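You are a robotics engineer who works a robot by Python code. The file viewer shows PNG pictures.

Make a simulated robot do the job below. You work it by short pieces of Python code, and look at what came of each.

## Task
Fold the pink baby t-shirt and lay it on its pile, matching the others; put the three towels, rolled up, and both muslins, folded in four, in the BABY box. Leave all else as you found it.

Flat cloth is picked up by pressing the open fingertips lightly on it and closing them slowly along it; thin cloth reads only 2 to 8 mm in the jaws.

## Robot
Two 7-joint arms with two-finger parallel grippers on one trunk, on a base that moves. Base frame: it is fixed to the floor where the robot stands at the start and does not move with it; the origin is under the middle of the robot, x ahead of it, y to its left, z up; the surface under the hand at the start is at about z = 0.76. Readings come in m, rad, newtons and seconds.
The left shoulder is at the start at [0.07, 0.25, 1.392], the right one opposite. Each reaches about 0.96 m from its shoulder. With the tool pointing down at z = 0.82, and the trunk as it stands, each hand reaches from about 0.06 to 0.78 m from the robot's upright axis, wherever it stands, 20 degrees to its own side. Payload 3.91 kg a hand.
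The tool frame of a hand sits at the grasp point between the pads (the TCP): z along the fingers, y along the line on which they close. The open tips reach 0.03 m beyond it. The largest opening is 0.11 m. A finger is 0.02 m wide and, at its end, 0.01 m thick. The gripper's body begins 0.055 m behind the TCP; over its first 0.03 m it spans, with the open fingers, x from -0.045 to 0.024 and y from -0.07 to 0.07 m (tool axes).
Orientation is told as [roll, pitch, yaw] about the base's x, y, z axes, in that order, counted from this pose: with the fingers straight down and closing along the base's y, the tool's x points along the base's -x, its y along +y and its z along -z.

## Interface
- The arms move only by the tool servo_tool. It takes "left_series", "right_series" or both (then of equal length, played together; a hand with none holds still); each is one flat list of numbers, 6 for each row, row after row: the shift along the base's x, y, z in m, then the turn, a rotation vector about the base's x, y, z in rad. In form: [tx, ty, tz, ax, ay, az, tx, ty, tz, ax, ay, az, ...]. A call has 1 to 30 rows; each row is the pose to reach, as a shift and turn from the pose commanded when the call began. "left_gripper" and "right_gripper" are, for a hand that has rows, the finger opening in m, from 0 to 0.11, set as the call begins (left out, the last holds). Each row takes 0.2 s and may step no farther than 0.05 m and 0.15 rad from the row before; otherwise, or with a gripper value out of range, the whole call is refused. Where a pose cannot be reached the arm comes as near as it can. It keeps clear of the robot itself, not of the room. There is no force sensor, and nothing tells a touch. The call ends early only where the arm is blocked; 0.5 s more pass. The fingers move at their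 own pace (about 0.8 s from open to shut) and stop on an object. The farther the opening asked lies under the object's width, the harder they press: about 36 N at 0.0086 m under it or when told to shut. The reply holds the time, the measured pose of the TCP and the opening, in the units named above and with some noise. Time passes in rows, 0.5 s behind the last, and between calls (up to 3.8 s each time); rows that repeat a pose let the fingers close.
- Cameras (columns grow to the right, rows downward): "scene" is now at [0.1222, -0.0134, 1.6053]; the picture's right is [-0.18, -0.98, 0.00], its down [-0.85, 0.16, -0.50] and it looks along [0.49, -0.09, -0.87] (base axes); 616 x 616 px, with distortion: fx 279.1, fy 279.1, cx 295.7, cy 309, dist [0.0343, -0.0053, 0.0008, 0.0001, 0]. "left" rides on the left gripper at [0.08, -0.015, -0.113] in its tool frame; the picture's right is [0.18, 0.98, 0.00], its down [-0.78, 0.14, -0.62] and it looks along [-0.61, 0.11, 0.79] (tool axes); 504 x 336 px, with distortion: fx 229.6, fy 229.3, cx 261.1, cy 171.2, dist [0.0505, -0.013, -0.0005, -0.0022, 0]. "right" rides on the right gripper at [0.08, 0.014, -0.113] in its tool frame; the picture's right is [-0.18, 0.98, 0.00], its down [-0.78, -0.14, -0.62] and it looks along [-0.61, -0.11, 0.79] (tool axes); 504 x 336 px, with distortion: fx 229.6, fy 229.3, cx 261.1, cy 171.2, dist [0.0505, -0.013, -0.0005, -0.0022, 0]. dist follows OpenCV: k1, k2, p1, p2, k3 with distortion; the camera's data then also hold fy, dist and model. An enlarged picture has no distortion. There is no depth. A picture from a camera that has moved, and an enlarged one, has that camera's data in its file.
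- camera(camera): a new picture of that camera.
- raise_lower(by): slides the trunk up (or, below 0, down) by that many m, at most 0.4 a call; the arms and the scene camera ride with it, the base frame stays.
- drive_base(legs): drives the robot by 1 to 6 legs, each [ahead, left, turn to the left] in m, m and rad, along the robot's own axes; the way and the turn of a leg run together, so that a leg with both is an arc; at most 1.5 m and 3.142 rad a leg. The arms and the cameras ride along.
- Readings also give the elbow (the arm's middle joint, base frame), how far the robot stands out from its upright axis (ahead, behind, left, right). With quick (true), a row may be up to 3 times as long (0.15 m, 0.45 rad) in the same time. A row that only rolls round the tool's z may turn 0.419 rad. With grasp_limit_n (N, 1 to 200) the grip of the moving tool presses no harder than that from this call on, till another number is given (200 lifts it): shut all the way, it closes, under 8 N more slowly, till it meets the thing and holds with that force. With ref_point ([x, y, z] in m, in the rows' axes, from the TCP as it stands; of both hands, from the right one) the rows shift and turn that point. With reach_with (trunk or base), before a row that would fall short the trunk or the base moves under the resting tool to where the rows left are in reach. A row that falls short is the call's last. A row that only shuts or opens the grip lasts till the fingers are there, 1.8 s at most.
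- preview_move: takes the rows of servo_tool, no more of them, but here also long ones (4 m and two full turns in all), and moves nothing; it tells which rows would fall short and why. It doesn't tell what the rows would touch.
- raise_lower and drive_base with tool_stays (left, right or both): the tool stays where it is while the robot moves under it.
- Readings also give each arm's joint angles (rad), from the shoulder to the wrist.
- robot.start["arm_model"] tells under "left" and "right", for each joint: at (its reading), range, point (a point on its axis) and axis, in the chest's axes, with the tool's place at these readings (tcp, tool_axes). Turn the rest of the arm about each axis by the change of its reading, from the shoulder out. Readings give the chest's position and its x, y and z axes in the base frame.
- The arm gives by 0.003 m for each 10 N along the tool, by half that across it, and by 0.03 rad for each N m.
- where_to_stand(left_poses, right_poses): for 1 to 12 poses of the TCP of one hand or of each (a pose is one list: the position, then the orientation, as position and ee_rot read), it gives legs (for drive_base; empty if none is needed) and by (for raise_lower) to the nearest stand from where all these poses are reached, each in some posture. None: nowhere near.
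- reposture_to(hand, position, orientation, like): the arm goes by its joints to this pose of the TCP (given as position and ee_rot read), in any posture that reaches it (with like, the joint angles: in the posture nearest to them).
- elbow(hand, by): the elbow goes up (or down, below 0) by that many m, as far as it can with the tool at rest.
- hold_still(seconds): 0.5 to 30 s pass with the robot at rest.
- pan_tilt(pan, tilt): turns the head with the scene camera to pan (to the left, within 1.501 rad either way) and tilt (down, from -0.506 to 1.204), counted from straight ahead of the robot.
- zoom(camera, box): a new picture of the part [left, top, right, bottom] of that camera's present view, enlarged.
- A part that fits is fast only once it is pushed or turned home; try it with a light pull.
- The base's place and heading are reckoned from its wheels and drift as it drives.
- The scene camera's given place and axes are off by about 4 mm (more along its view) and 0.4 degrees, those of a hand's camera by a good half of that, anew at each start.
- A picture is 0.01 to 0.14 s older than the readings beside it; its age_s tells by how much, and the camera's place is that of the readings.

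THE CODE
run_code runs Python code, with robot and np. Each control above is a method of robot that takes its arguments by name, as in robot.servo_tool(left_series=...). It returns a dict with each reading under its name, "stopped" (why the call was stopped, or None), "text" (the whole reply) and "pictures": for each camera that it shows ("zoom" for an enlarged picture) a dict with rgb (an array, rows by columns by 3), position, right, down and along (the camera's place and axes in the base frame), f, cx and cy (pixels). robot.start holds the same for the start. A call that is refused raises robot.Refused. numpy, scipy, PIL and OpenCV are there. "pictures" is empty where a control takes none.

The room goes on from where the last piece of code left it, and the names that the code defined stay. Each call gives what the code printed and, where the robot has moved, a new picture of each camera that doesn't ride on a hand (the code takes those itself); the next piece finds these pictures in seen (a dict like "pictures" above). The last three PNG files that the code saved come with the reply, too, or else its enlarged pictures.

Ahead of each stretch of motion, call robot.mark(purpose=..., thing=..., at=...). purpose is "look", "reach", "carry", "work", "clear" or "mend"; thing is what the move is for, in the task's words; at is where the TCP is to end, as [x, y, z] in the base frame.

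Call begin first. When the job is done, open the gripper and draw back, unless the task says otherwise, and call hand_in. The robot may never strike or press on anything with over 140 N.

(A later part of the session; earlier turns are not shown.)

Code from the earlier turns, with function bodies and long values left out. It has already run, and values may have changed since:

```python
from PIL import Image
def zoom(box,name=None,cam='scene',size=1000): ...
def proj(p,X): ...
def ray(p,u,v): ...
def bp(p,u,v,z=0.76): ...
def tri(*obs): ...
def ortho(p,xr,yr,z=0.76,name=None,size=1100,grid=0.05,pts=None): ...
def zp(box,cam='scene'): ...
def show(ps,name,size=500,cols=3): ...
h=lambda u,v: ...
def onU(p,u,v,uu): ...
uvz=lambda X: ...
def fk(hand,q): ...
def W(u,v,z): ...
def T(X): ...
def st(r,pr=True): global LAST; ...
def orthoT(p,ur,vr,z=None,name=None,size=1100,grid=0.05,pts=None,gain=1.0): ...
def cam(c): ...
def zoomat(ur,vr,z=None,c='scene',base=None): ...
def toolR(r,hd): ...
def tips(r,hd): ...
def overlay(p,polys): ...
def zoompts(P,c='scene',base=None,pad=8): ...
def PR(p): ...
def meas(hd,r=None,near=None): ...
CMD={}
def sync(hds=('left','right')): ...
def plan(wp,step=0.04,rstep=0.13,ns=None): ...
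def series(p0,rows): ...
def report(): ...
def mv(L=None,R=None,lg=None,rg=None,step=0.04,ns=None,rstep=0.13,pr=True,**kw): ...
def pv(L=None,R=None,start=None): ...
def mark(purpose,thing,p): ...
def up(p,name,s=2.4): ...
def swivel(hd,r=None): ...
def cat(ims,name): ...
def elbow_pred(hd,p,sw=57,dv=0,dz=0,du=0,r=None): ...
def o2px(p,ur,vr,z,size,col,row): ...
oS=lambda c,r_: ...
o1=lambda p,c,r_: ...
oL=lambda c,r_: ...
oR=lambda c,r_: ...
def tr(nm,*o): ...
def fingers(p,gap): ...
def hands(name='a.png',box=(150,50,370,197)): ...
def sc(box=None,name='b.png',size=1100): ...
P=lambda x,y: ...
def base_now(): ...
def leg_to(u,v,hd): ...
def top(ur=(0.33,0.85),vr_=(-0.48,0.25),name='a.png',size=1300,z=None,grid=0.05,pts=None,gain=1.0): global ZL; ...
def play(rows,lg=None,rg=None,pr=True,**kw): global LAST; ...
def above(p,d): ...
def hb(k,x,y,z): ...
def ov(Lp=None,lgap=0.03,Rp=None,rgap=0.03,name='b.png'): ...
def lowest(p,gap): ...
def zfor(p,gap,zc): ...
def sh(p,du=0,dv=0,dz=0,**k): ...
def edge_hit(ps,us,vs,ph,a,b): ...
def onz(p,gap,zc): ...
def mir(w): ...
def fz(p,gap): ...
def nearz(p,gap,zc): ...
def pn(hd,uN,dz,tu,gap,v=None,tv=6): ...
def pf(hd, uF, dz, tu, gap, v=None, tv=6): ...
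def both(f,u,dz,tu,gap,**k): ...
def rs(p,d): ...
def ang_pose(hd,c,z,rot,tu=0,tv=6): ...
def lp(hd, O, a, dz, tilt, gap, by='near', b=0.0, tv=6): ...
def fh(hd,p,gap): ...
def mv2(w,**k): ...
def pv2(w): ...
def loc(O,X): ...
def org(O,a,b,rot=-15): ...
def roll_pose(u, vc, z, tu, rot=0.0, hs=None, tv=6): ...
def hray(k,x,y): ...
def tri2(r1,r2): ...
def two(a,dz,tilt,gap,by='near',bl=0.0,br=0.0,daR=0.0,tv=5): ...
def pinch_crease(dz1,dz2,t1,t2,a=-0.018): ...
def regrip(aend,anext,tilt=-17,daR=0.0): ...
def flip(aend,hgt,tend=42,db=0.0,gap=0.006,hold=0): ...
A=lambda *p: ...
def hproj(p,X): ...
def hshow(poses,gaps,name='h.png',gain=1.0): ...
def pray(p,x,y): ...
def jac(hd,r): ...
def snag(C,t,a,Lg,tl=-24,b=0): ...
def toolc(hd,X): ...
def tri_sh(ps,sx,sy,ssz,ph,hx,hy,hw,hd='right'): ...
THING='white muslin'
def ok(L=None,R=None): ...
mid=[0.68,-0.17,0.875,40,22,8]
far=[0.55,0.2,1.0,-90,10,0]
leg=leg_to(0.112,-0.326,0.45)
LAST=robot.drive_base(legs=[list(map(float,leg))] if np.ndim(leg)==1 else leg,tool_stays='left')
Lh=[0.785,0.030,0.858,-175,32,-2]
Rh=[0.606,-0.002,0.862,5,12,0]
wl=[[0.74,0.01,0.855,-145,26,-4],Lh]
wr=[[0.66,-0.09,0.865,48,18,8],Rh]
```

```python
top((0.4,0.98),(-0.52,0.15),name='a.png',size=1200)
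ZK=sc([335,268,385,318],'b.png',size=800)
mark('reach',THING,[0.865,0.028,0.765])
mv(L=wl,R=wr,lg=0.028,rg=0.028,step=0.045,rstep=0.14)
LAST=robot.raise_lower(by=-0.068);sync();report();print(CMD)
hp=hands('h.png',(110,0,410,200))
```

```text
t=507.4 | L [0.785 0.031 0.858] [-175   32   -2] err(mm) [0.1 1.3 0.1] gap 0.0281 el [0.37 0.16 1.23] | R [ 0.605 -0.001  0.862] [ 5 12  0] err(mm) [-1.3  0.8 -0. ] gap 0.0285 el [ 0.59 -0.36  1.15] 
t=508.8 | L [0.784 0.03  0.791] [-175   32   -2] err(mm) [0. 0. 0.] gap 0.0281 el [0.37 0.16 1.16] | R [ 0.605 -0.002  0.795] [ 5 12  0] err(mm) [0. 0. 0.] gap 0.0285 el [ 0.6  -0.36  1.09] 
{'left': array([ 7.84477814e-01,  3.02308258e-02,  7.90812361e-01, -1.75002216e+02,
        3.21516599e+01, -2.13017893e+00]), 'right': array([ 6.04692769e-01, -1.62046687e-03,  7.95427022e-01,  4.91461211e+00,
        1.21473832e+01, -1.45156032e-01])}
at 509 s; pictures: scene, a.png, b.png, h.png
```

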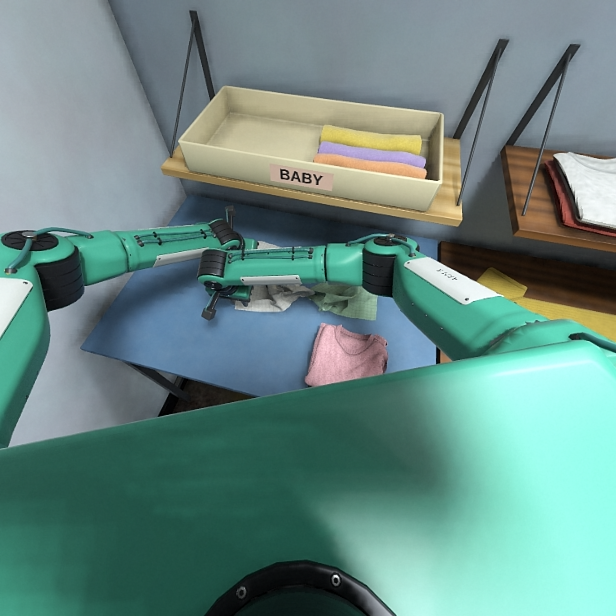

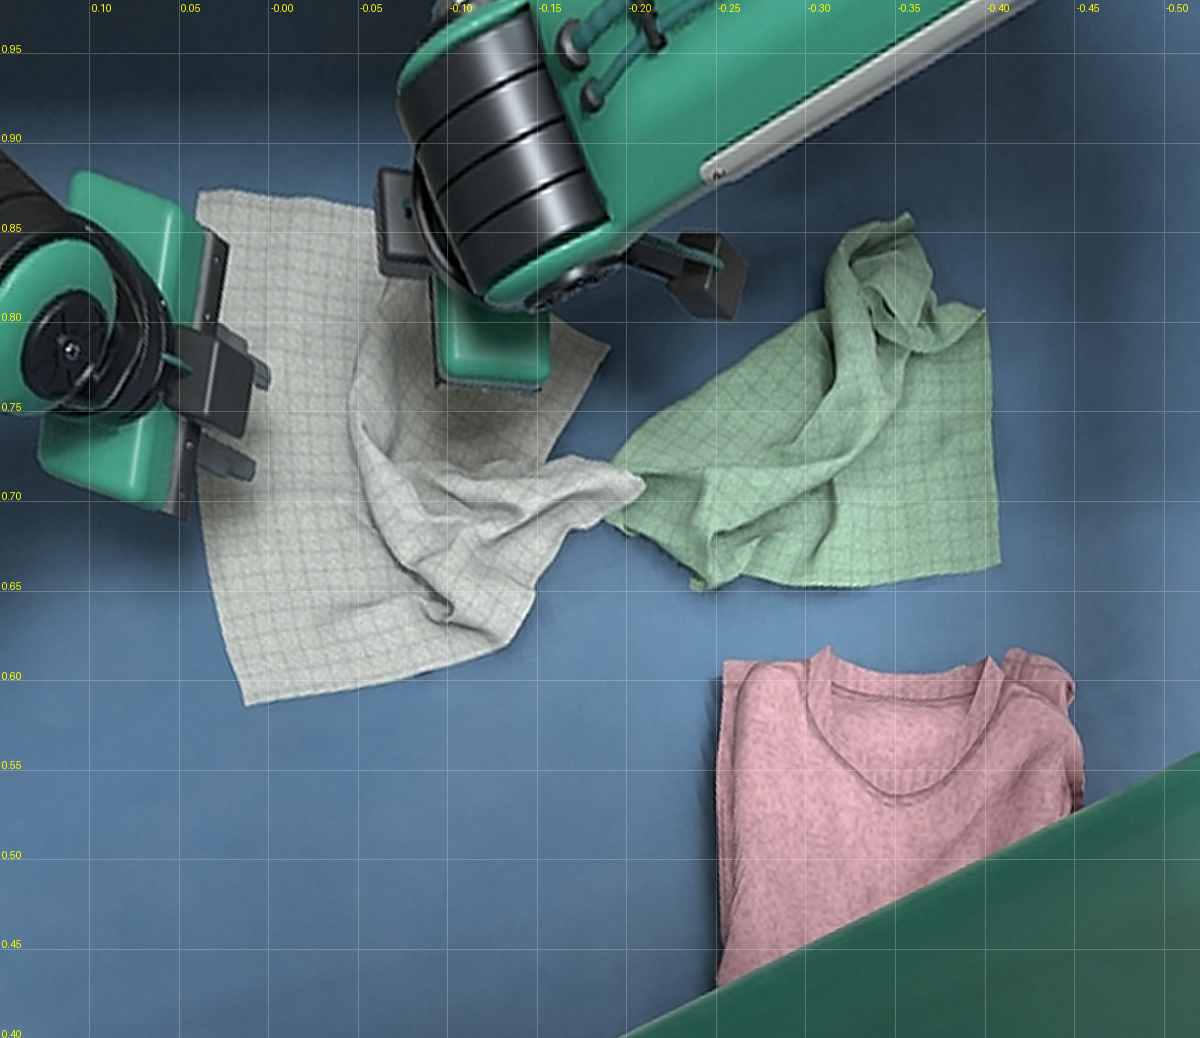

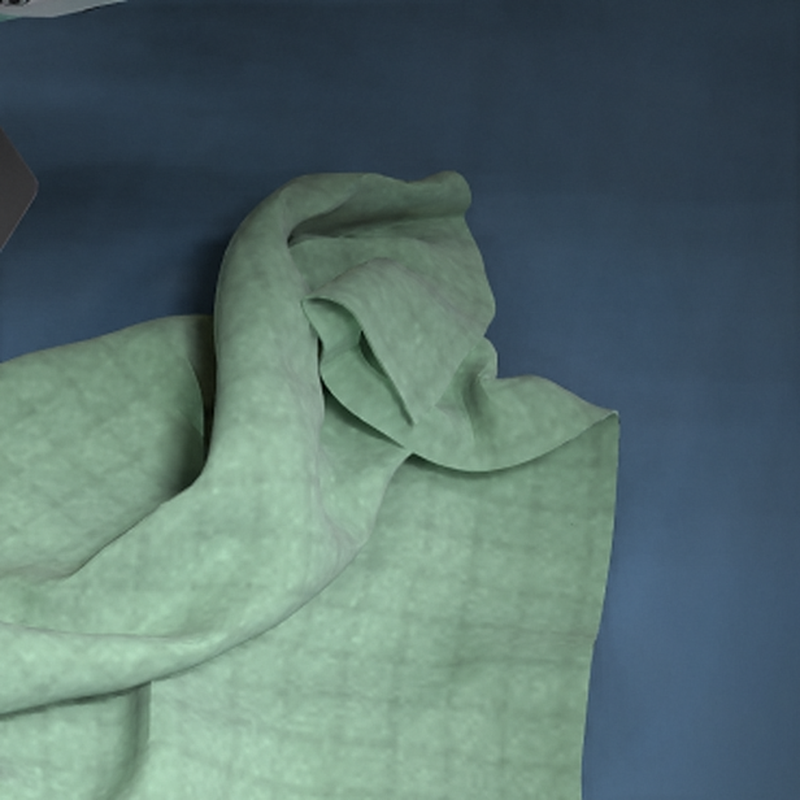

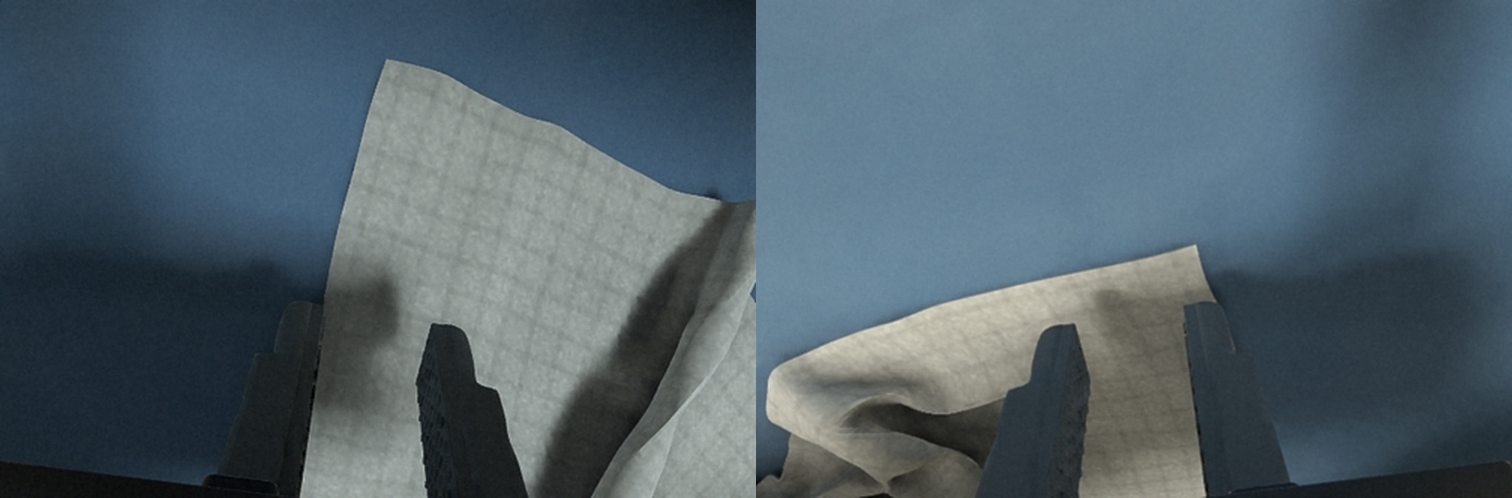

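```python
Ac=hb(1,1196,245,0.7625);Ae=hb(1,1216,302,0.7625);Dc=hb(0,387,60,0.758);De=hb(0,325,290,0.758)
print(Ac,Ae,Dc,De)
def edge_pose(hd,corner,along,inward,spin,tilt_along=0,gap=0.028,d_along=0.012,d_out=0.006,press=0.002,lean=1.5):
    # along: unit dir of the hem away from the corner; inward: unit dir into the cloth
    a=np.array(along,float);a/=np.linalg.norm(a);n=np.array(inward,float);n-=a*(n@a);n/=np.linalg.norm(n)
    c=np.array(corner[:2])+d_along*a+(gap/2-d_out)*n
    t=tilt_along*a+lean*n
    return np.array(onz([c[0],c[1],0,spin,t[0],t[1]],gap,(0.7575 if hd=='left' else 0.762)-press))
a=(Ae-Ac)[:2];ang=np.degrees(np.arctan2(a[1],a[0]));print(ang)
RA=edge_pose('right',Ac,a,(0,-1),round(ang),tilt_along=4)
print(RA,[np.round(f[:,2].min(),4) for f in fingers(RA,0.028)])
hshow([None,RA],[0.028,0.028],gain=1.2)
print(ok(R=[RA]))
```

```text
[0.59737631 0.01764612 0.7625    ] [0.61957249 0.0239997  0.7625    ] [0.87312845 0.04259352 0.758     ] [0.79930446 0.04705463 0.758     ]
15.973590312394299
[ 6.11114533e-01  1.32573383e-02  7.63320316e-01  1.60000000e+01
  4.25834595e+00 -3.41305982e-01] [np.float64(0.762), np.float64(0.763)]
right hand would fall short: row 1 (row 1: the arm would meet the other arm; short by 0.026 m and 0.175 rad; the last pose is in reach with the trunk moved by 0.05 m; with reach_with the robot looks for a place from which the rows are in reach)
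at 509 s; pictures: scene, h.png
```

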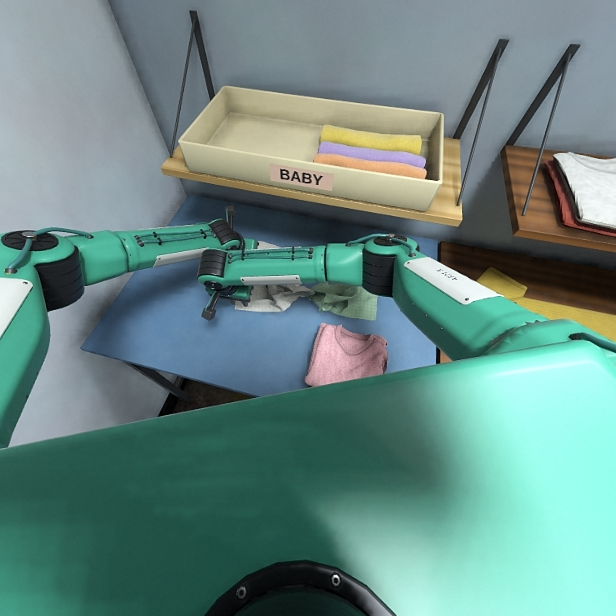

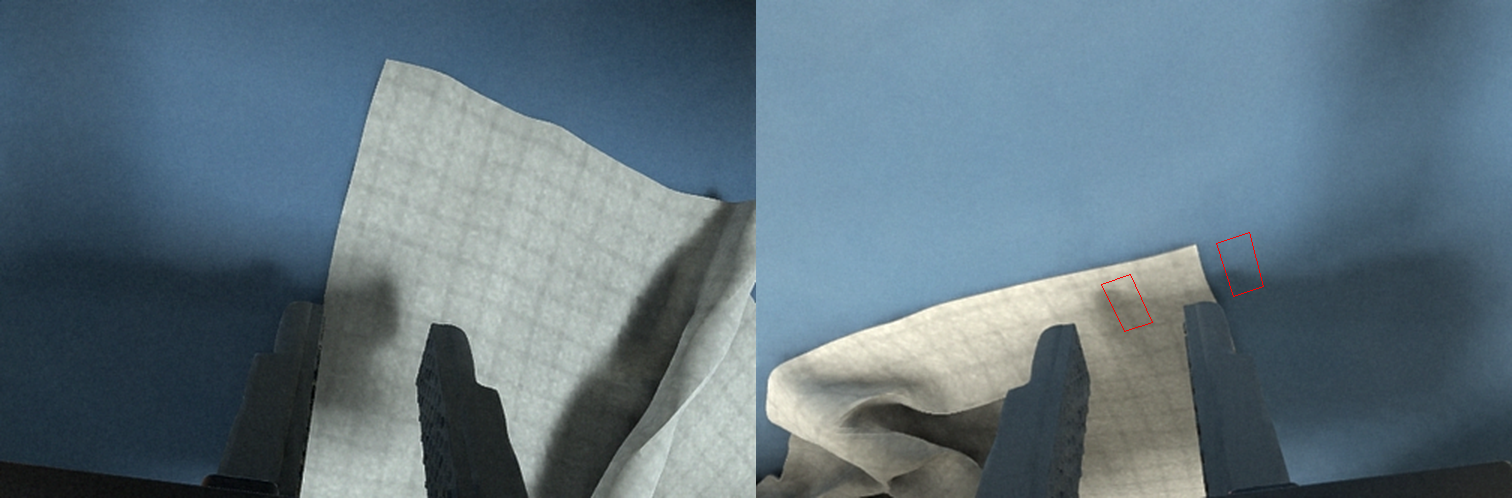

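```python
RA=edge_pose('right',Ac,a,(0,-1),14,tilt_along=10)
Lh2=[0.787,0.036,0.783,-180,17,-2]
RA2=[0.528,0.022,0.768,2,10,0]
print(RA,ok(L=[Lh2,Lh2],R=[RA,RA2]))
mark('reach',THING,RA)
mv(L=[Lh2],R=[RA],step=0.015)
mv(R=[sh(RA,0,0,0.0005)],rg=0,ns=[4],grasp_limit_n=30)
print(LAST['right_finger_gap'])
hp=hands('h.png',(150,40,370,187))
```

```text
[6.11114533e-01 1.32573383e-02 7.64194338e-01 1.40000000e+01
 1.00266778e+01 1.30985950e+00] OK
t=510.0 | L [0.787 0.036 0.782] [-180   17   -2] err(mm) [ 0.2  0.  -0.7] gap 0.0281 el [0.39 0.11 1.16] | R [0.611 0.013 0.767] [14 10  1] err(mm) [-0.1 -0.2  2.6] gap 0.0289 el [ 0.58 -0.35  1.08] 
t=511.8 | L [0.787 0.036 0.782] [-180   17   -2] err(mm) [ 0.5  0.1 -1. ] gap 0.0281 el [0.39 0.11 1.16] | R [0.612 0.014 0.767] [14 10  1] err(mm) [1.2 0.8 2.4] gap 0.0019 el [ 0.58 -0.35  1.08] 
0.0019
at 512 s; pictures: scene, h.png
```

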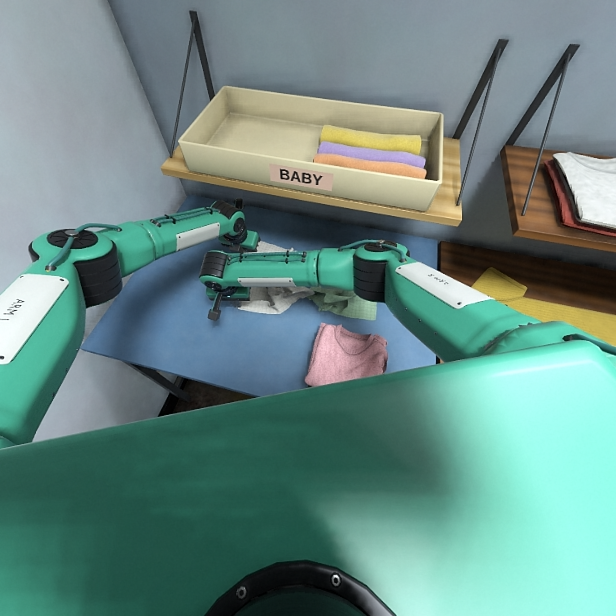

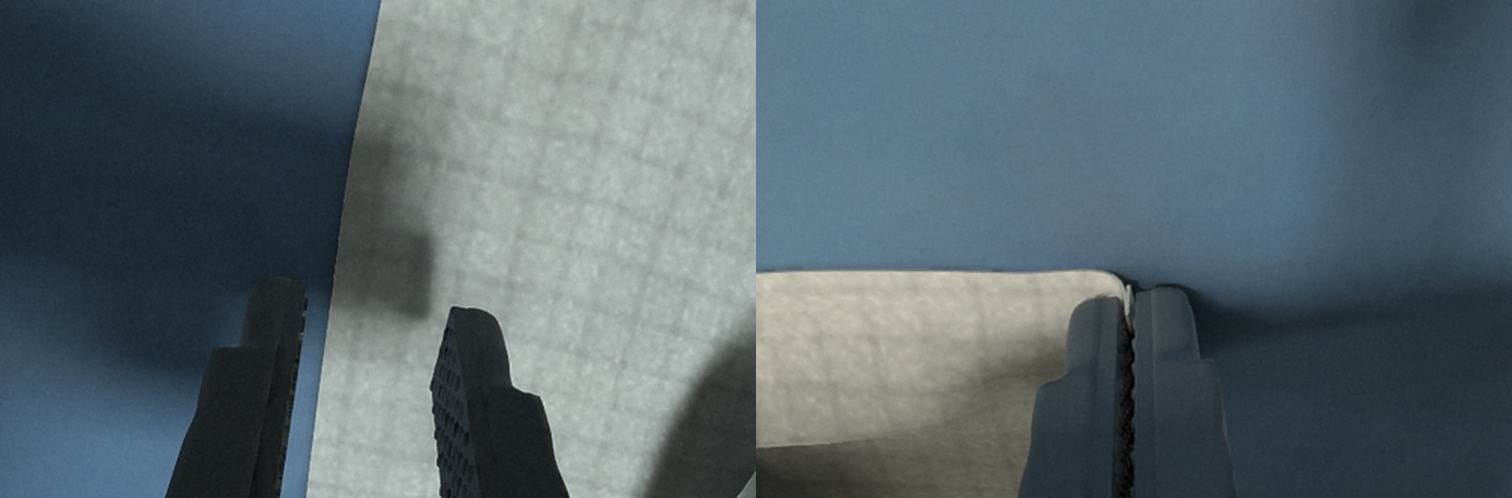

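```python
RA2=[0.528,0.018,0.770,2,10,0]
mark('work',THING,RA2)
mv(R=[sh(CMD['right'],-0.01,0,0.006),RA2],step=0.03,ns=[1,3])
hp=hands('h.png',(150,40,370,187))
```

```text
t=513.2 | L [0.788 0.036 0.782] [-180   17   -2] err(mm) [ 0.8  0.5 -1.2] gap 0.0281 el [0.39 0.11 1.16] | R [0.528 0.018 0.769] [ 2 10  0] err(mm) [ 0.3  0.4 -1.1] gap 0.0019 el [ 0.56 -0.34  1.06]
at 513 s; pictures: scene, h.png
```

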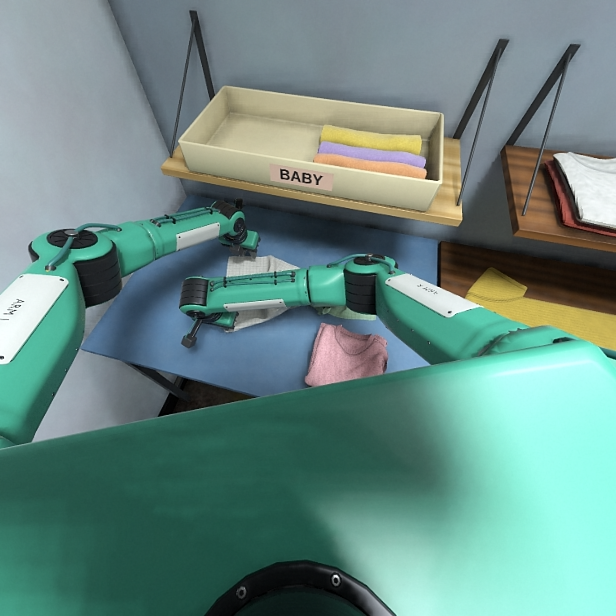

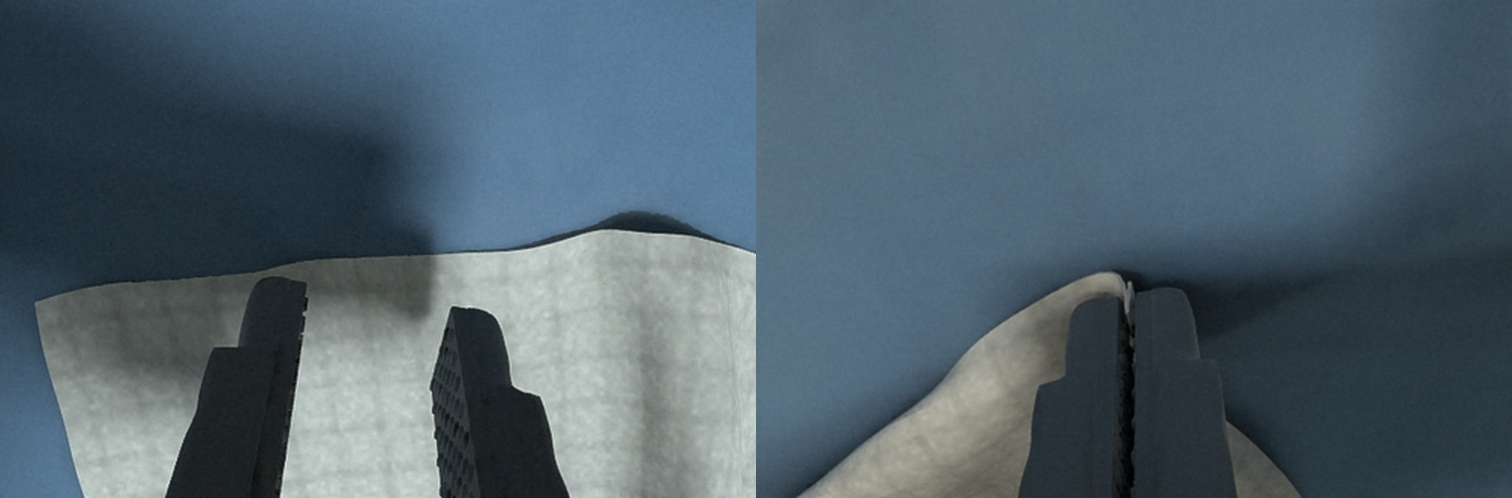

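```python
Dc=hb(0,35,302,0.758);De=hb(0,84,497,0.758);a=(De-Dc)[:2];ang=np.degrees(np.arctan2(a[1],a[0]));print(Dc,De,ang)
sp=(ang%360)-360
LD=edge_pose('left',Dc,a,(0,-1),round(sp),tilt_along=-10)
print(LD,[np.round(f[:,2].min(),4) for f in fingers(LD,0.028)])
hshow([LD,None],[0.028,0.028],name='a.png',gain=1.2)
w=[sh(LD,0,-0.004,0.014),LD];print(ok(L=w))
```

```text
[0.77888241 0.11230338 0.758     ] [0.73201856 0.10036036 0.758     ] -165.70278656847114
[ 7.69229688e-01  1.01587732e-01  7.59809982e-01 -1.66000000e+02
  1.00607053e+01  1.01597723e+00] [np.float64(0.7584), np.float64(0.7575)]
OK
at 513 s; pictures: scene, a.png
```

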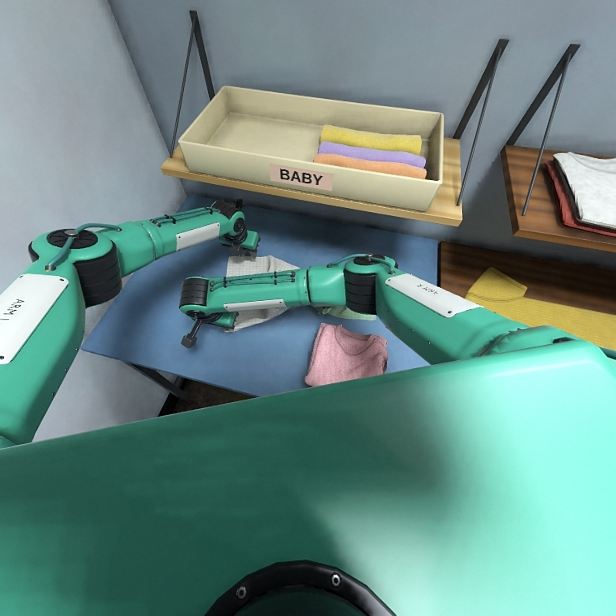

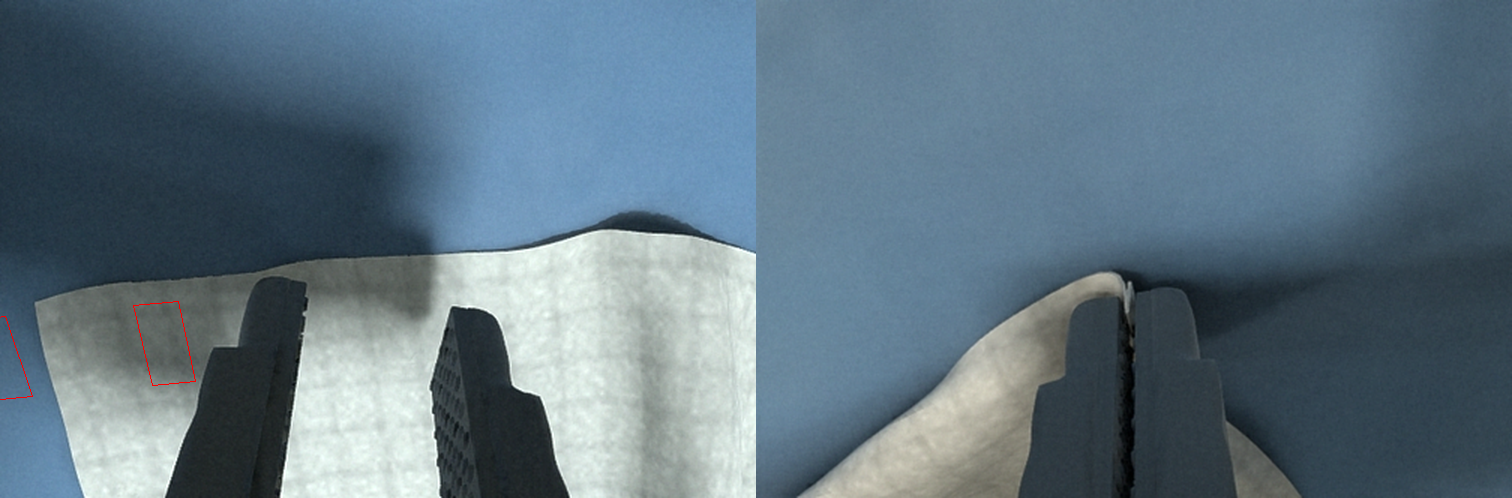

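```python
mark('reach',THING,LD)
mv(L=[sh(LD,0.003,-0.006,0.014),LD],ns=[3,2])
e=meas('left',near=CMD['left'][3])[2]-CMD['left'][2]
if e<0.001: mv(L=[sh(CMD['left'],0,0,-0.002)],ns=[1])
mv(L=[sh(CMD['left'],0,0,0.0003)],lg=0,ns=[4],grasp_limit_n=30)
hp=hands('h.png',(150,40,370,187))
top((0.45,0.95),(-0.45,0.2),name='t.png',size=1100)
```

```text
t=514.8 | L [0.77  0.102 0.761] [-166   10    1] err(mm) [0.4 0.2 0.7] gap 0.0281 el [0.39 0.1  1.14] | R [0.528 0.018 0.769] [ 2 10  0] err(mm) [ 0.3 -0.4 -0.6] gap 0.0019 el [ 0.56 -0.34  1.06] 
t=515.4 | L [0.77  0.102 0.76 ] [-166   10    1] err(mm) [1.2 0.2 2.6] gap 0.0281 el [0.39 0.1  1.14] | R [0.528 0.018 0.769] [ 2 10  0] err(mm) [ 0.1 -0.2 -0.8] gap 0.0019 el [ 0.56 -0.34  1.06] 
t=517.1 | L [0.771 0.101 0.761] [-166   10    1] err(mm) [ 1.8 -0.7  2.7] gap 0.0015 el [0.4  0.09 1.14] | R [0.528 0.018 0.769] [ 2 10  0] err(mm) [ 0.5 -0.2 -0.7] gap 0.0019 el [ 0.56 -0.34  1.06]
at 517 s; pictures: scene, h.png, t.png
```

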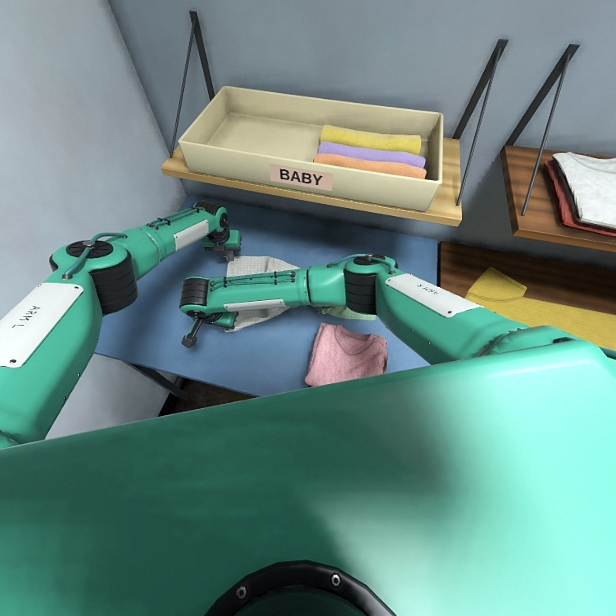

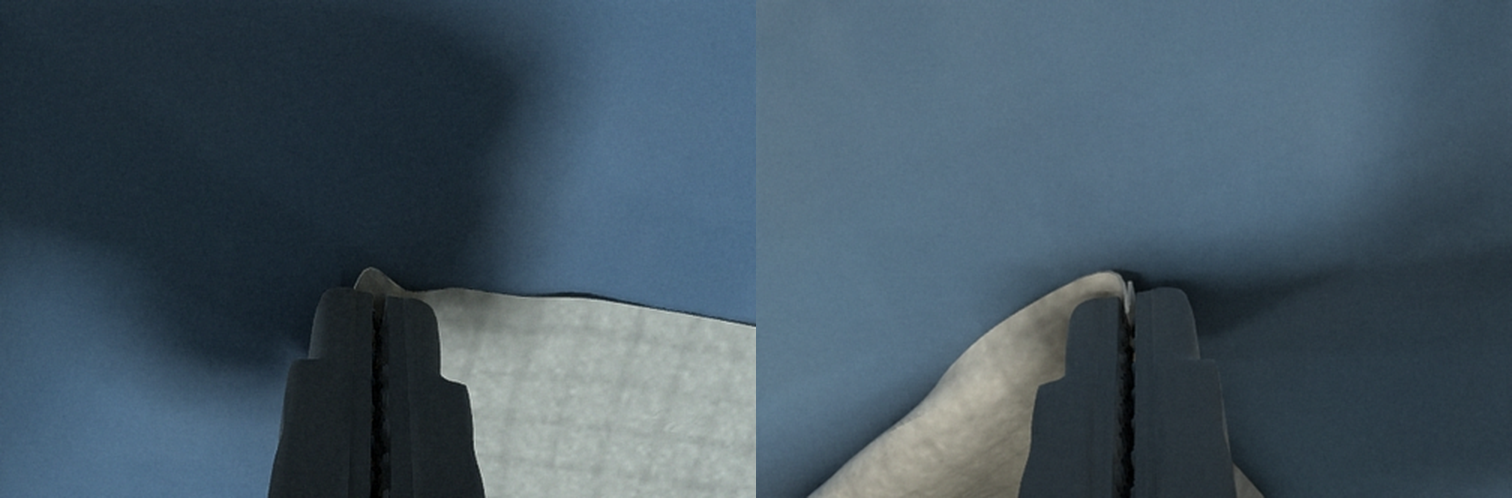

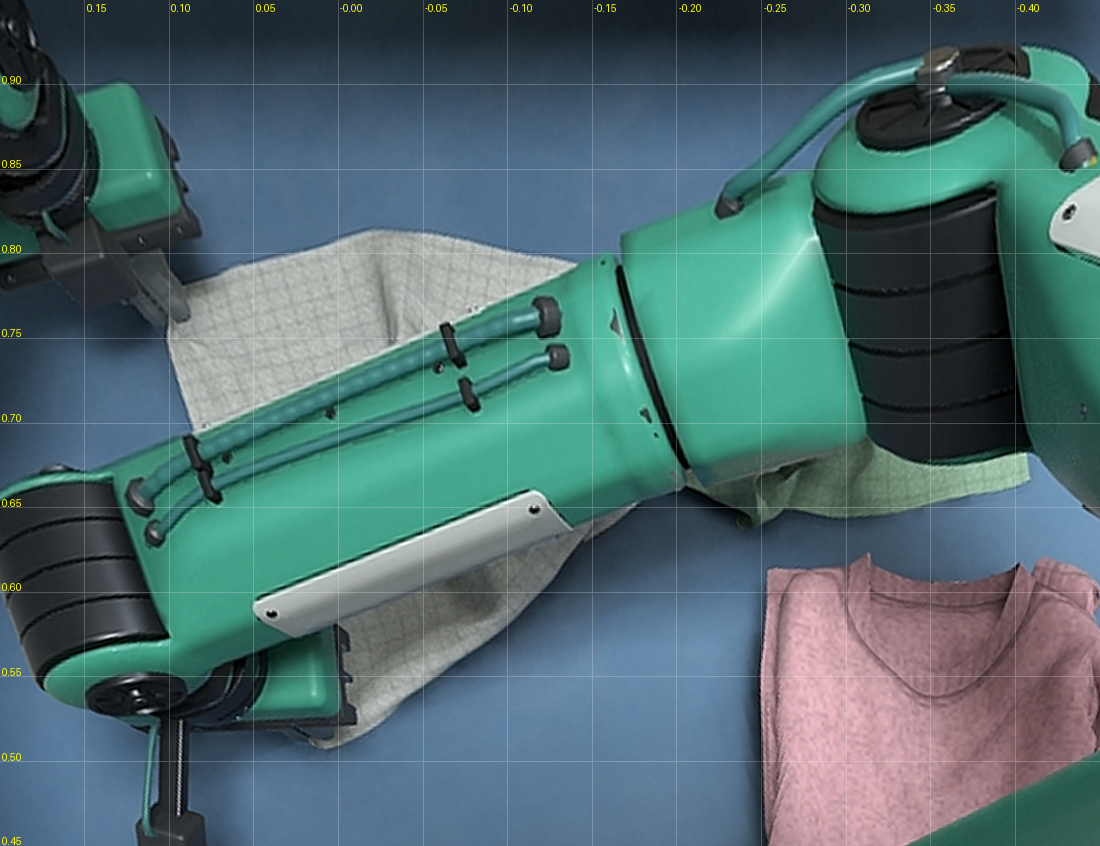

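```python
OFFR=np.array([0.008,0.005,0.0055])
def pair(u,v,z,phi=90,tu=20,hs=0.132,ta=10,taL=None,taR=None):
    # phi: direction from right grip to left grip; tu: tilt across the hem (+ = toward the side that is 'away' at phi=90); ta: tilt along the hem (+ toward left grip)
    p=np.radians(phi);ea=np.array([np.cos(p),np.sin(p)]);en=np.array([np.sin(p),-np.cos(p)]);out=[]
    for s,t_ in((1,ta if taL is None else taL),(-1,ta if taR is None else taR)):
        c=np.array([u,v])+s*hs*ea;t=tu*en+t_*ea
        q=np.array([c[0],c[1],z,phi-180 if s==1 else phi,t[0],t[1]])
        if s==-1:q[:3]+=OFFR
        out.append(q)
    return tuple(out)
w=[pair(0.628,0.038,0.785,34,5,0.129),pair(0.622,0.010,0.87,60,17,0.130),pair(0.643,-0.010,0.98,82,21,0.131),pair(0.655,-0.015,1.045,90,22,0.132)]
for a_,b_ in w: print(np.round(a_,3),np.round(b_,3),elbow_pred('left',a_,85)[0],elbow_pred('right',b_,85)[0])
t=pv2(w)
```

```text
[ 7.3500e-01  1.1000e-01  7.8500e-01 -1.4600e+02  1.1086e+01  1.4470e+00] [ 5.2900e-01 -2.9000e-02  7.9000e-01  3.4000e+01  1.1086e+01  1.4470e+00] [0.348 0.158 1.124] [ 0.611 -0.365  1.117]
[   0.687    0.123    0.87  -120.      19.722    0.16 ] [ 0.565 -0.098  0.876 60.    19.722  0.16 ] [0.273 0.244 1.155] [ 0.648 -0.427  1.151]
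[  0.661   0.12    0.98  -98.     22.187   6.98 ] [ 0.633 -0.135  0.985 82.    22.187  6.98 ] [0.255 0.271 1.205] [ 0.674 -0.509  1.203]
[  0.655   0.117   1.045 -90.     22.     10.   ] [ 0.663 -0.142  1.05  90.    22.    10.   ] [0.259 0.275 1.238] [ 0.679 -0.536  1.238]
every row is in reach
at 517 s; pictures: scene
```

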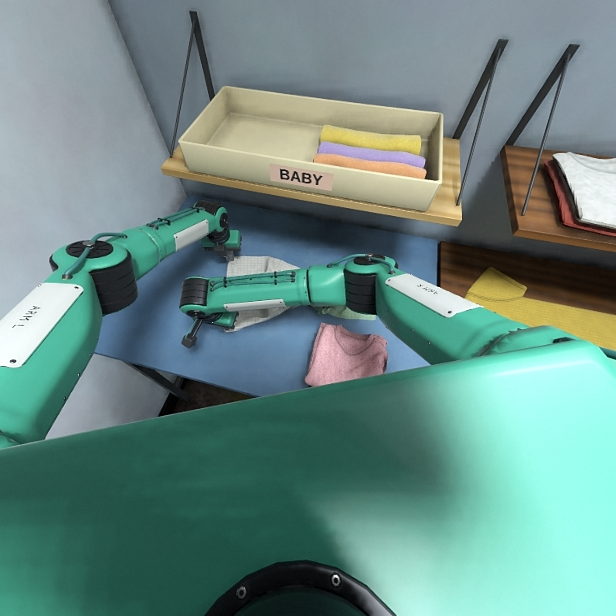

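```python
w=[pair(0.626,0.038,0.785,34,5,0.129),pair(0.615,0.010,0.87,60,18,0.130),pair(0.635,-0.010,0.98,82,23,0.131),pair(0.648,-0.015,1.045,90,25,0.132)]
mark('work',THING,w[-1][0])
mv2(w,step=0.035)
ps=sc([190,190,400,350],'b.png',size=1200)
hp=hands('h.png',(0,0,504,336))
```

```text
t=520.9 | L [0.648 0.117 1.044] [-90  25  10] err(mm) [ 0.3 -0.2 -1. ] gap 0.0011 el [0.25 0.28 1.33] | R [ 0.658 -0.142  1.048] [90 25 10] err(mm) [ 1.7 -0.2 -2. ] gap 0.0019 el [ 0.68 -0.53  1.3 ]
at 522 s; pictures: scene, b.png, h.png
```

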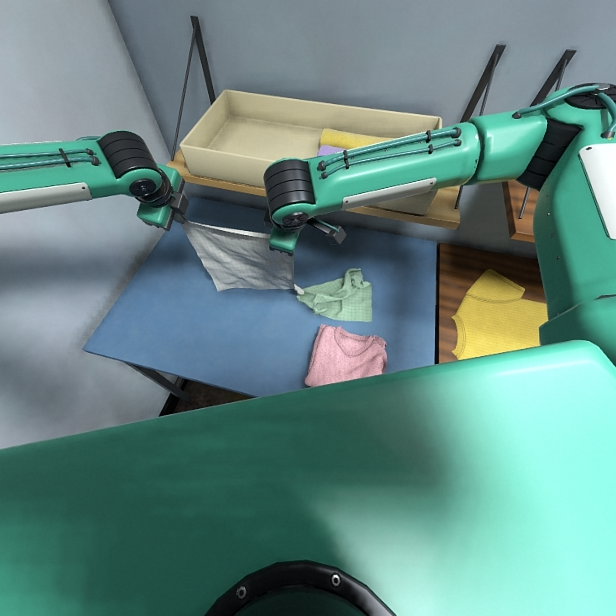

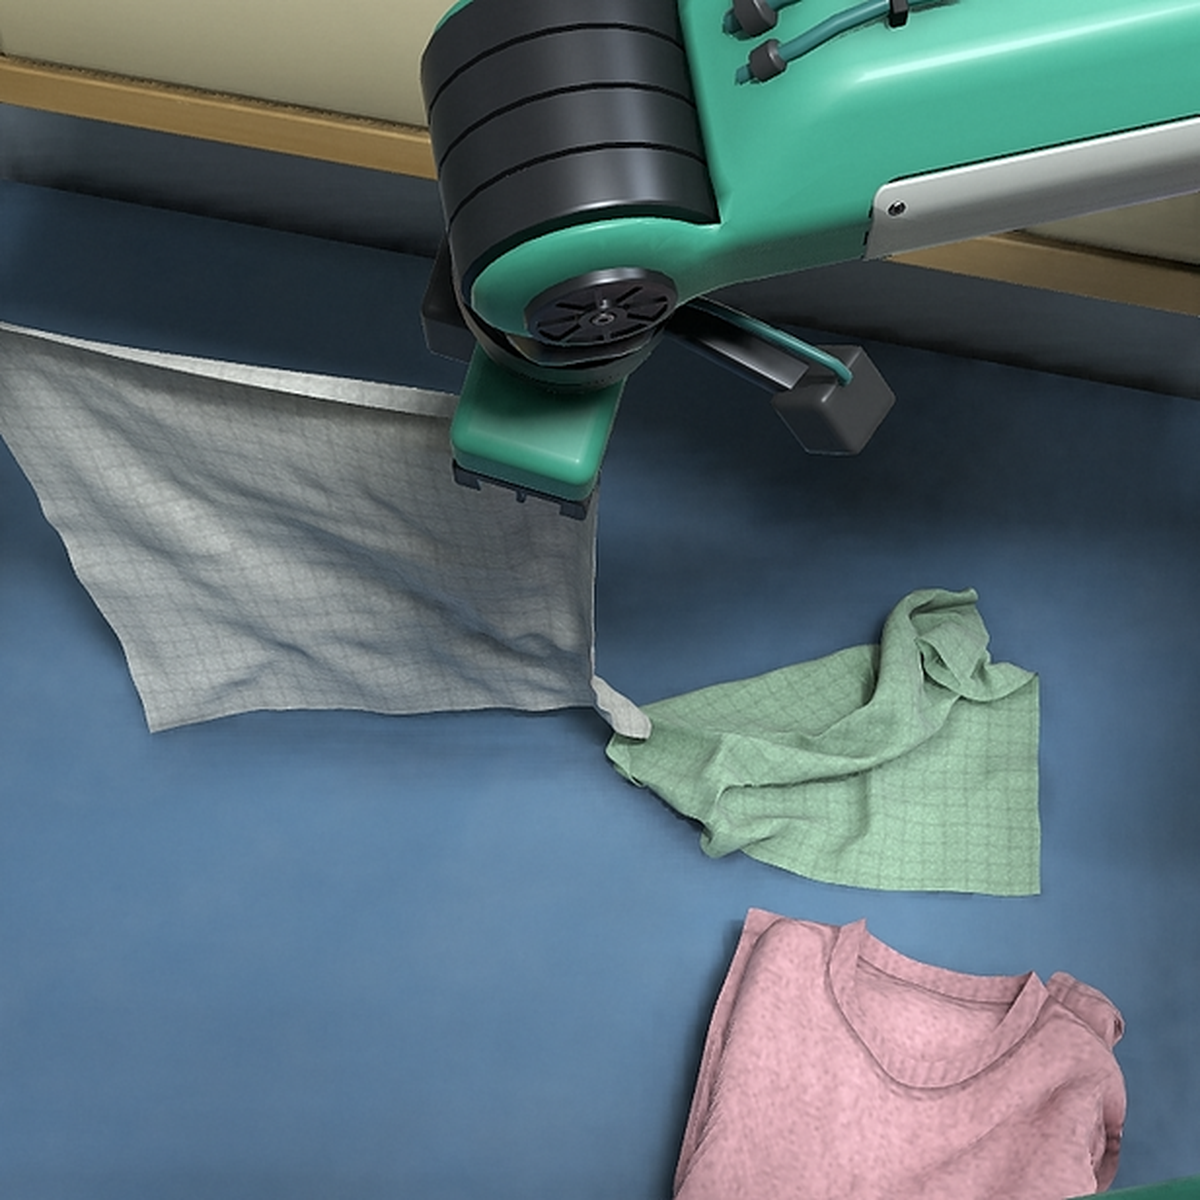

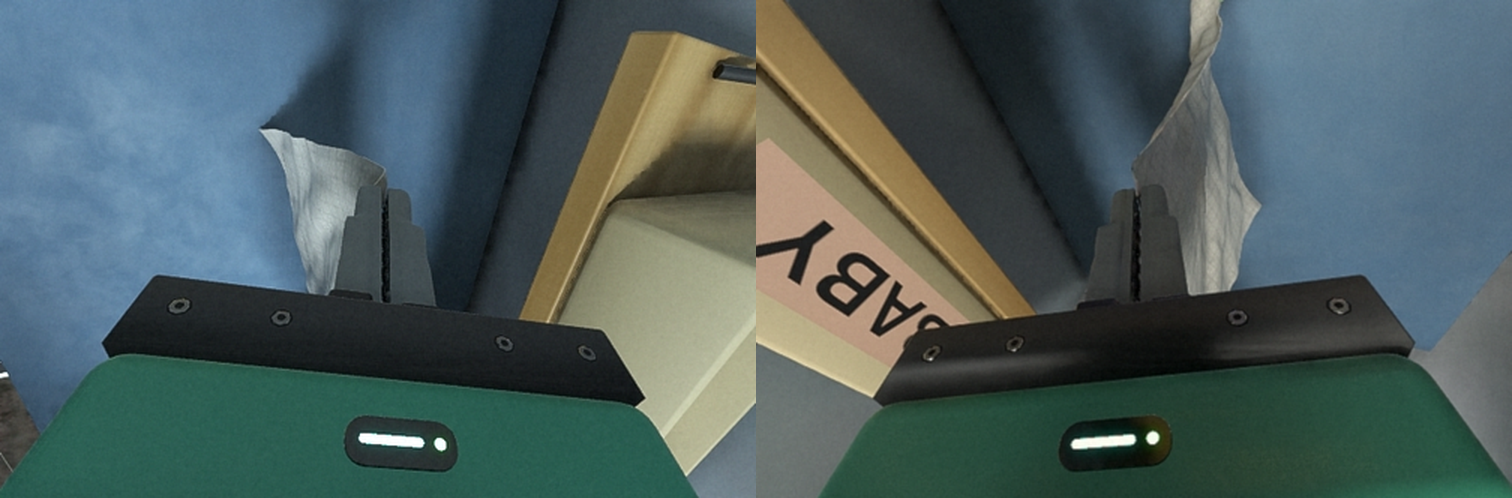

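```python
ps=sc([205,255,325,325],'b.png',size=1200)
pl_=zp((130,40,310,160),'left');pr_=zp((230,0,380,100),'right')
cat([Image.fromarray(np.clip(p['rgb']*1.4,0,255).astype(np.uint8)).resize((900,600),Image.LANCZOS) for p in (pl_,pr_)],'h.png')
ps2=sc([283,275,318,310],'a.png',size=800)
```

```text
at 522 s; pictures: b.png, h.png, a.png
```

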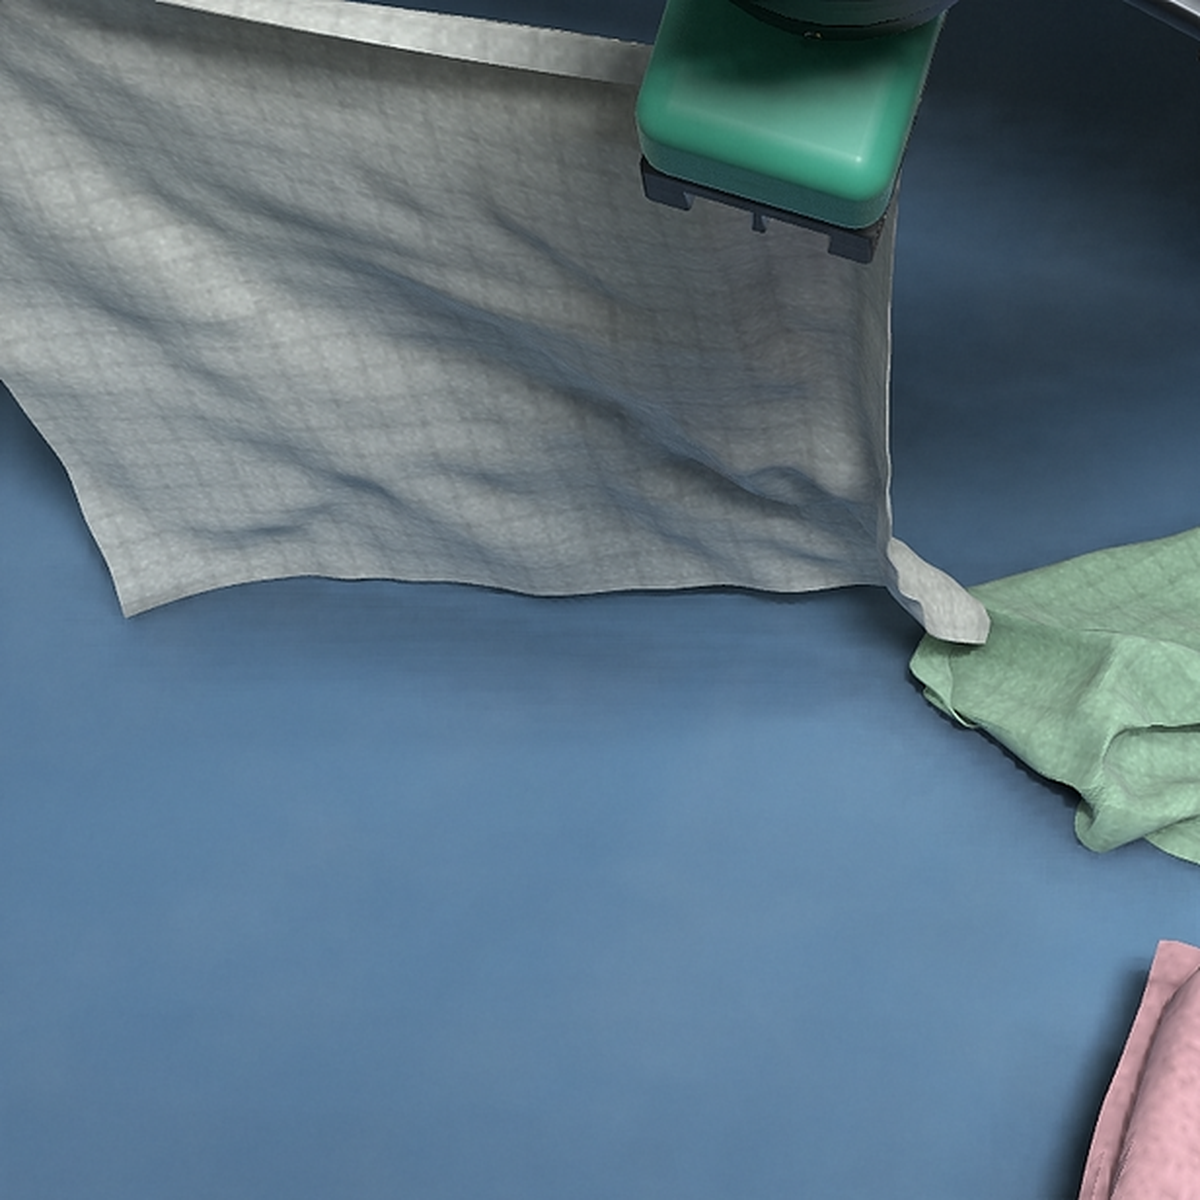

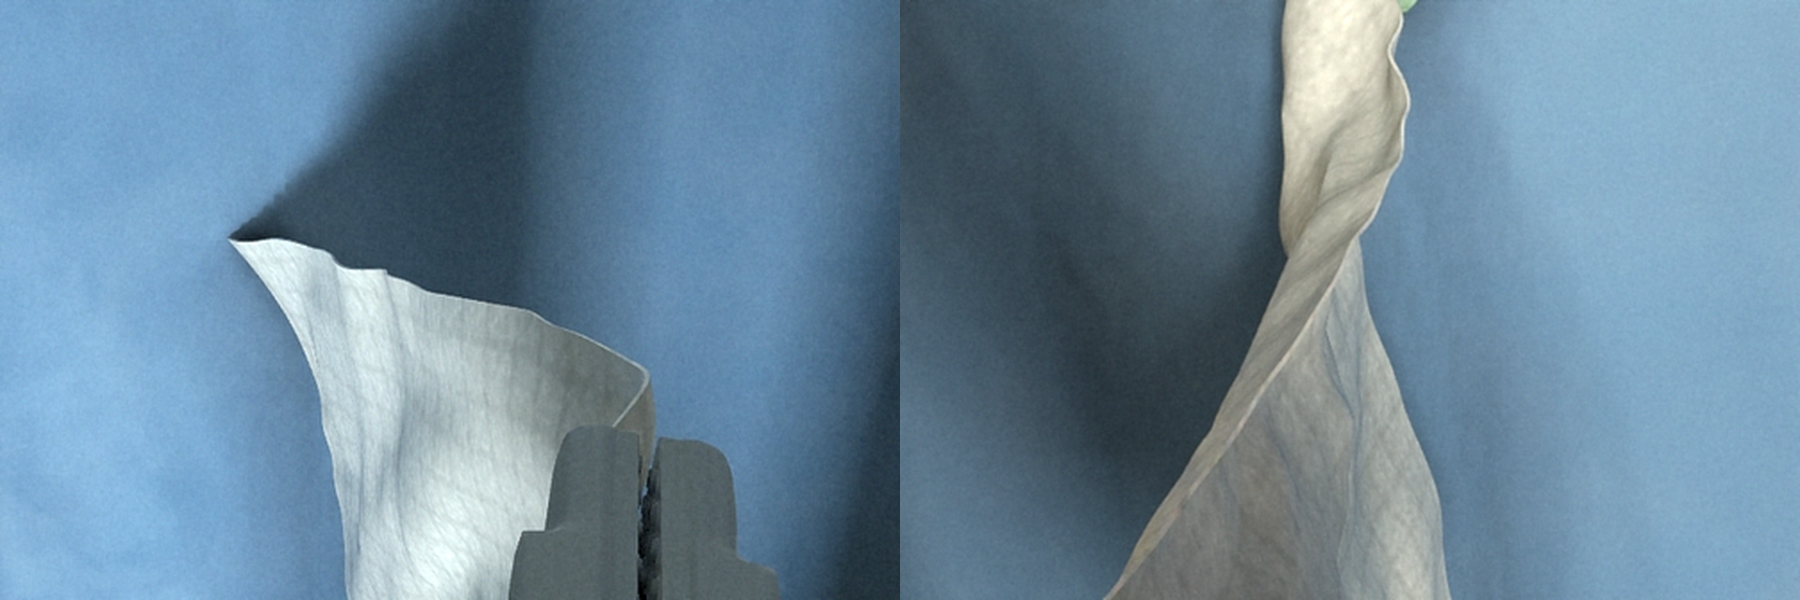

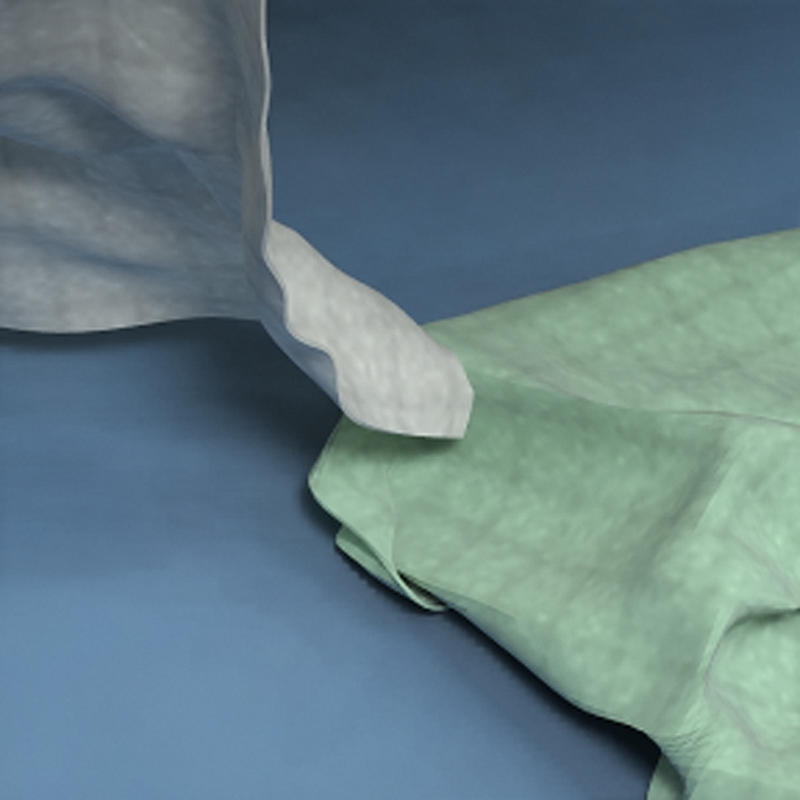

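```python
def sb(p,x,y,sz,z): return np.round(T(bp(p,x*616/sz,y*616/sz,z)),4)
print('C',sb(ps,128,616,1200,0.756),tri_sh(ps,128,616,1200,pl_,230,238,900,'left'))
for z in(0.765,0.78):print('B',z,sb(ps2,463,438,800,z),'B1',sb(ps2,470,385,800,z))
print('mid bottom',[sb(ps,x,y,1200,0.756) for x,y in((320,577),(545,597),(790,592),(880,586))])
print(elbow_pred('left',pair(0.648,0.02,1.075,90,25)[0],90))
```

```text
C [0.6353 0.0902 0.756 ] (array([0.6377, 0.0928, 0.7511]), 0.0006)
B 0.765 [ 0.6938 -0.1781  0.765 ] B1 [ 0.7035 -0.1766  0.765 ]
B 0.78 [ 0.6843 -0.1802  0.78  ] B1 [ 0.6938 -0.1788  0.78  ]
mid bottom [array([0.666 , 0.0366, 0.756 ]), array([ 0.6783, -0.036 ,  0.756 ]), array([ 0.7015, -0.1114,  0.756 ]), array([ 0.7115, -0.1386,  0.756 ])]
(array([0.232, 0.293, 1.28 ]), np.float64(0.528), np.float64(1.25))
at 522 s; pictures: none, as the robot has not moved
```

```python
w=[pair(0.628,0.012,1.060,90,25),pair(0.618,0.022,1.058,90,25),pair(0.645,-0.002,1.062,90,25),pair(0.658,-0.012,1.062,90,25)]
pv2(w)
mark('work',THING,w[-1][0])
mv2(w,ns=[2,2,2,2])
ps=sc([195,245,325,335],'b.png',size=1200)
pl_=zp((130,20,310,140),'left');pr_=zp((230,0,380,100),'right')
cat([Image.fromarray(np.clip(p['rgb']*1.4,0,255).astype(np.uint8)).resize((900,600),Image.LANCZOS) for p in (pl_,pr_)],'h.png')
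```

```text
every row is in reach
t=524.0 | L [0.658 0.12  1.062] [-90  25  10] err(mm) [ 0.1  0.2 -0.2] gap 0.0015 el [0.26 0.28 1.34] | R [ 0.666 -0.139  1.066] [90 25 10] err(mm) [ 0.4  0.  -1. ] gap 0.0019 el [ 0.68 -0.53  1.31]
at 525 s; pictures: scene, b.png, h.png
```

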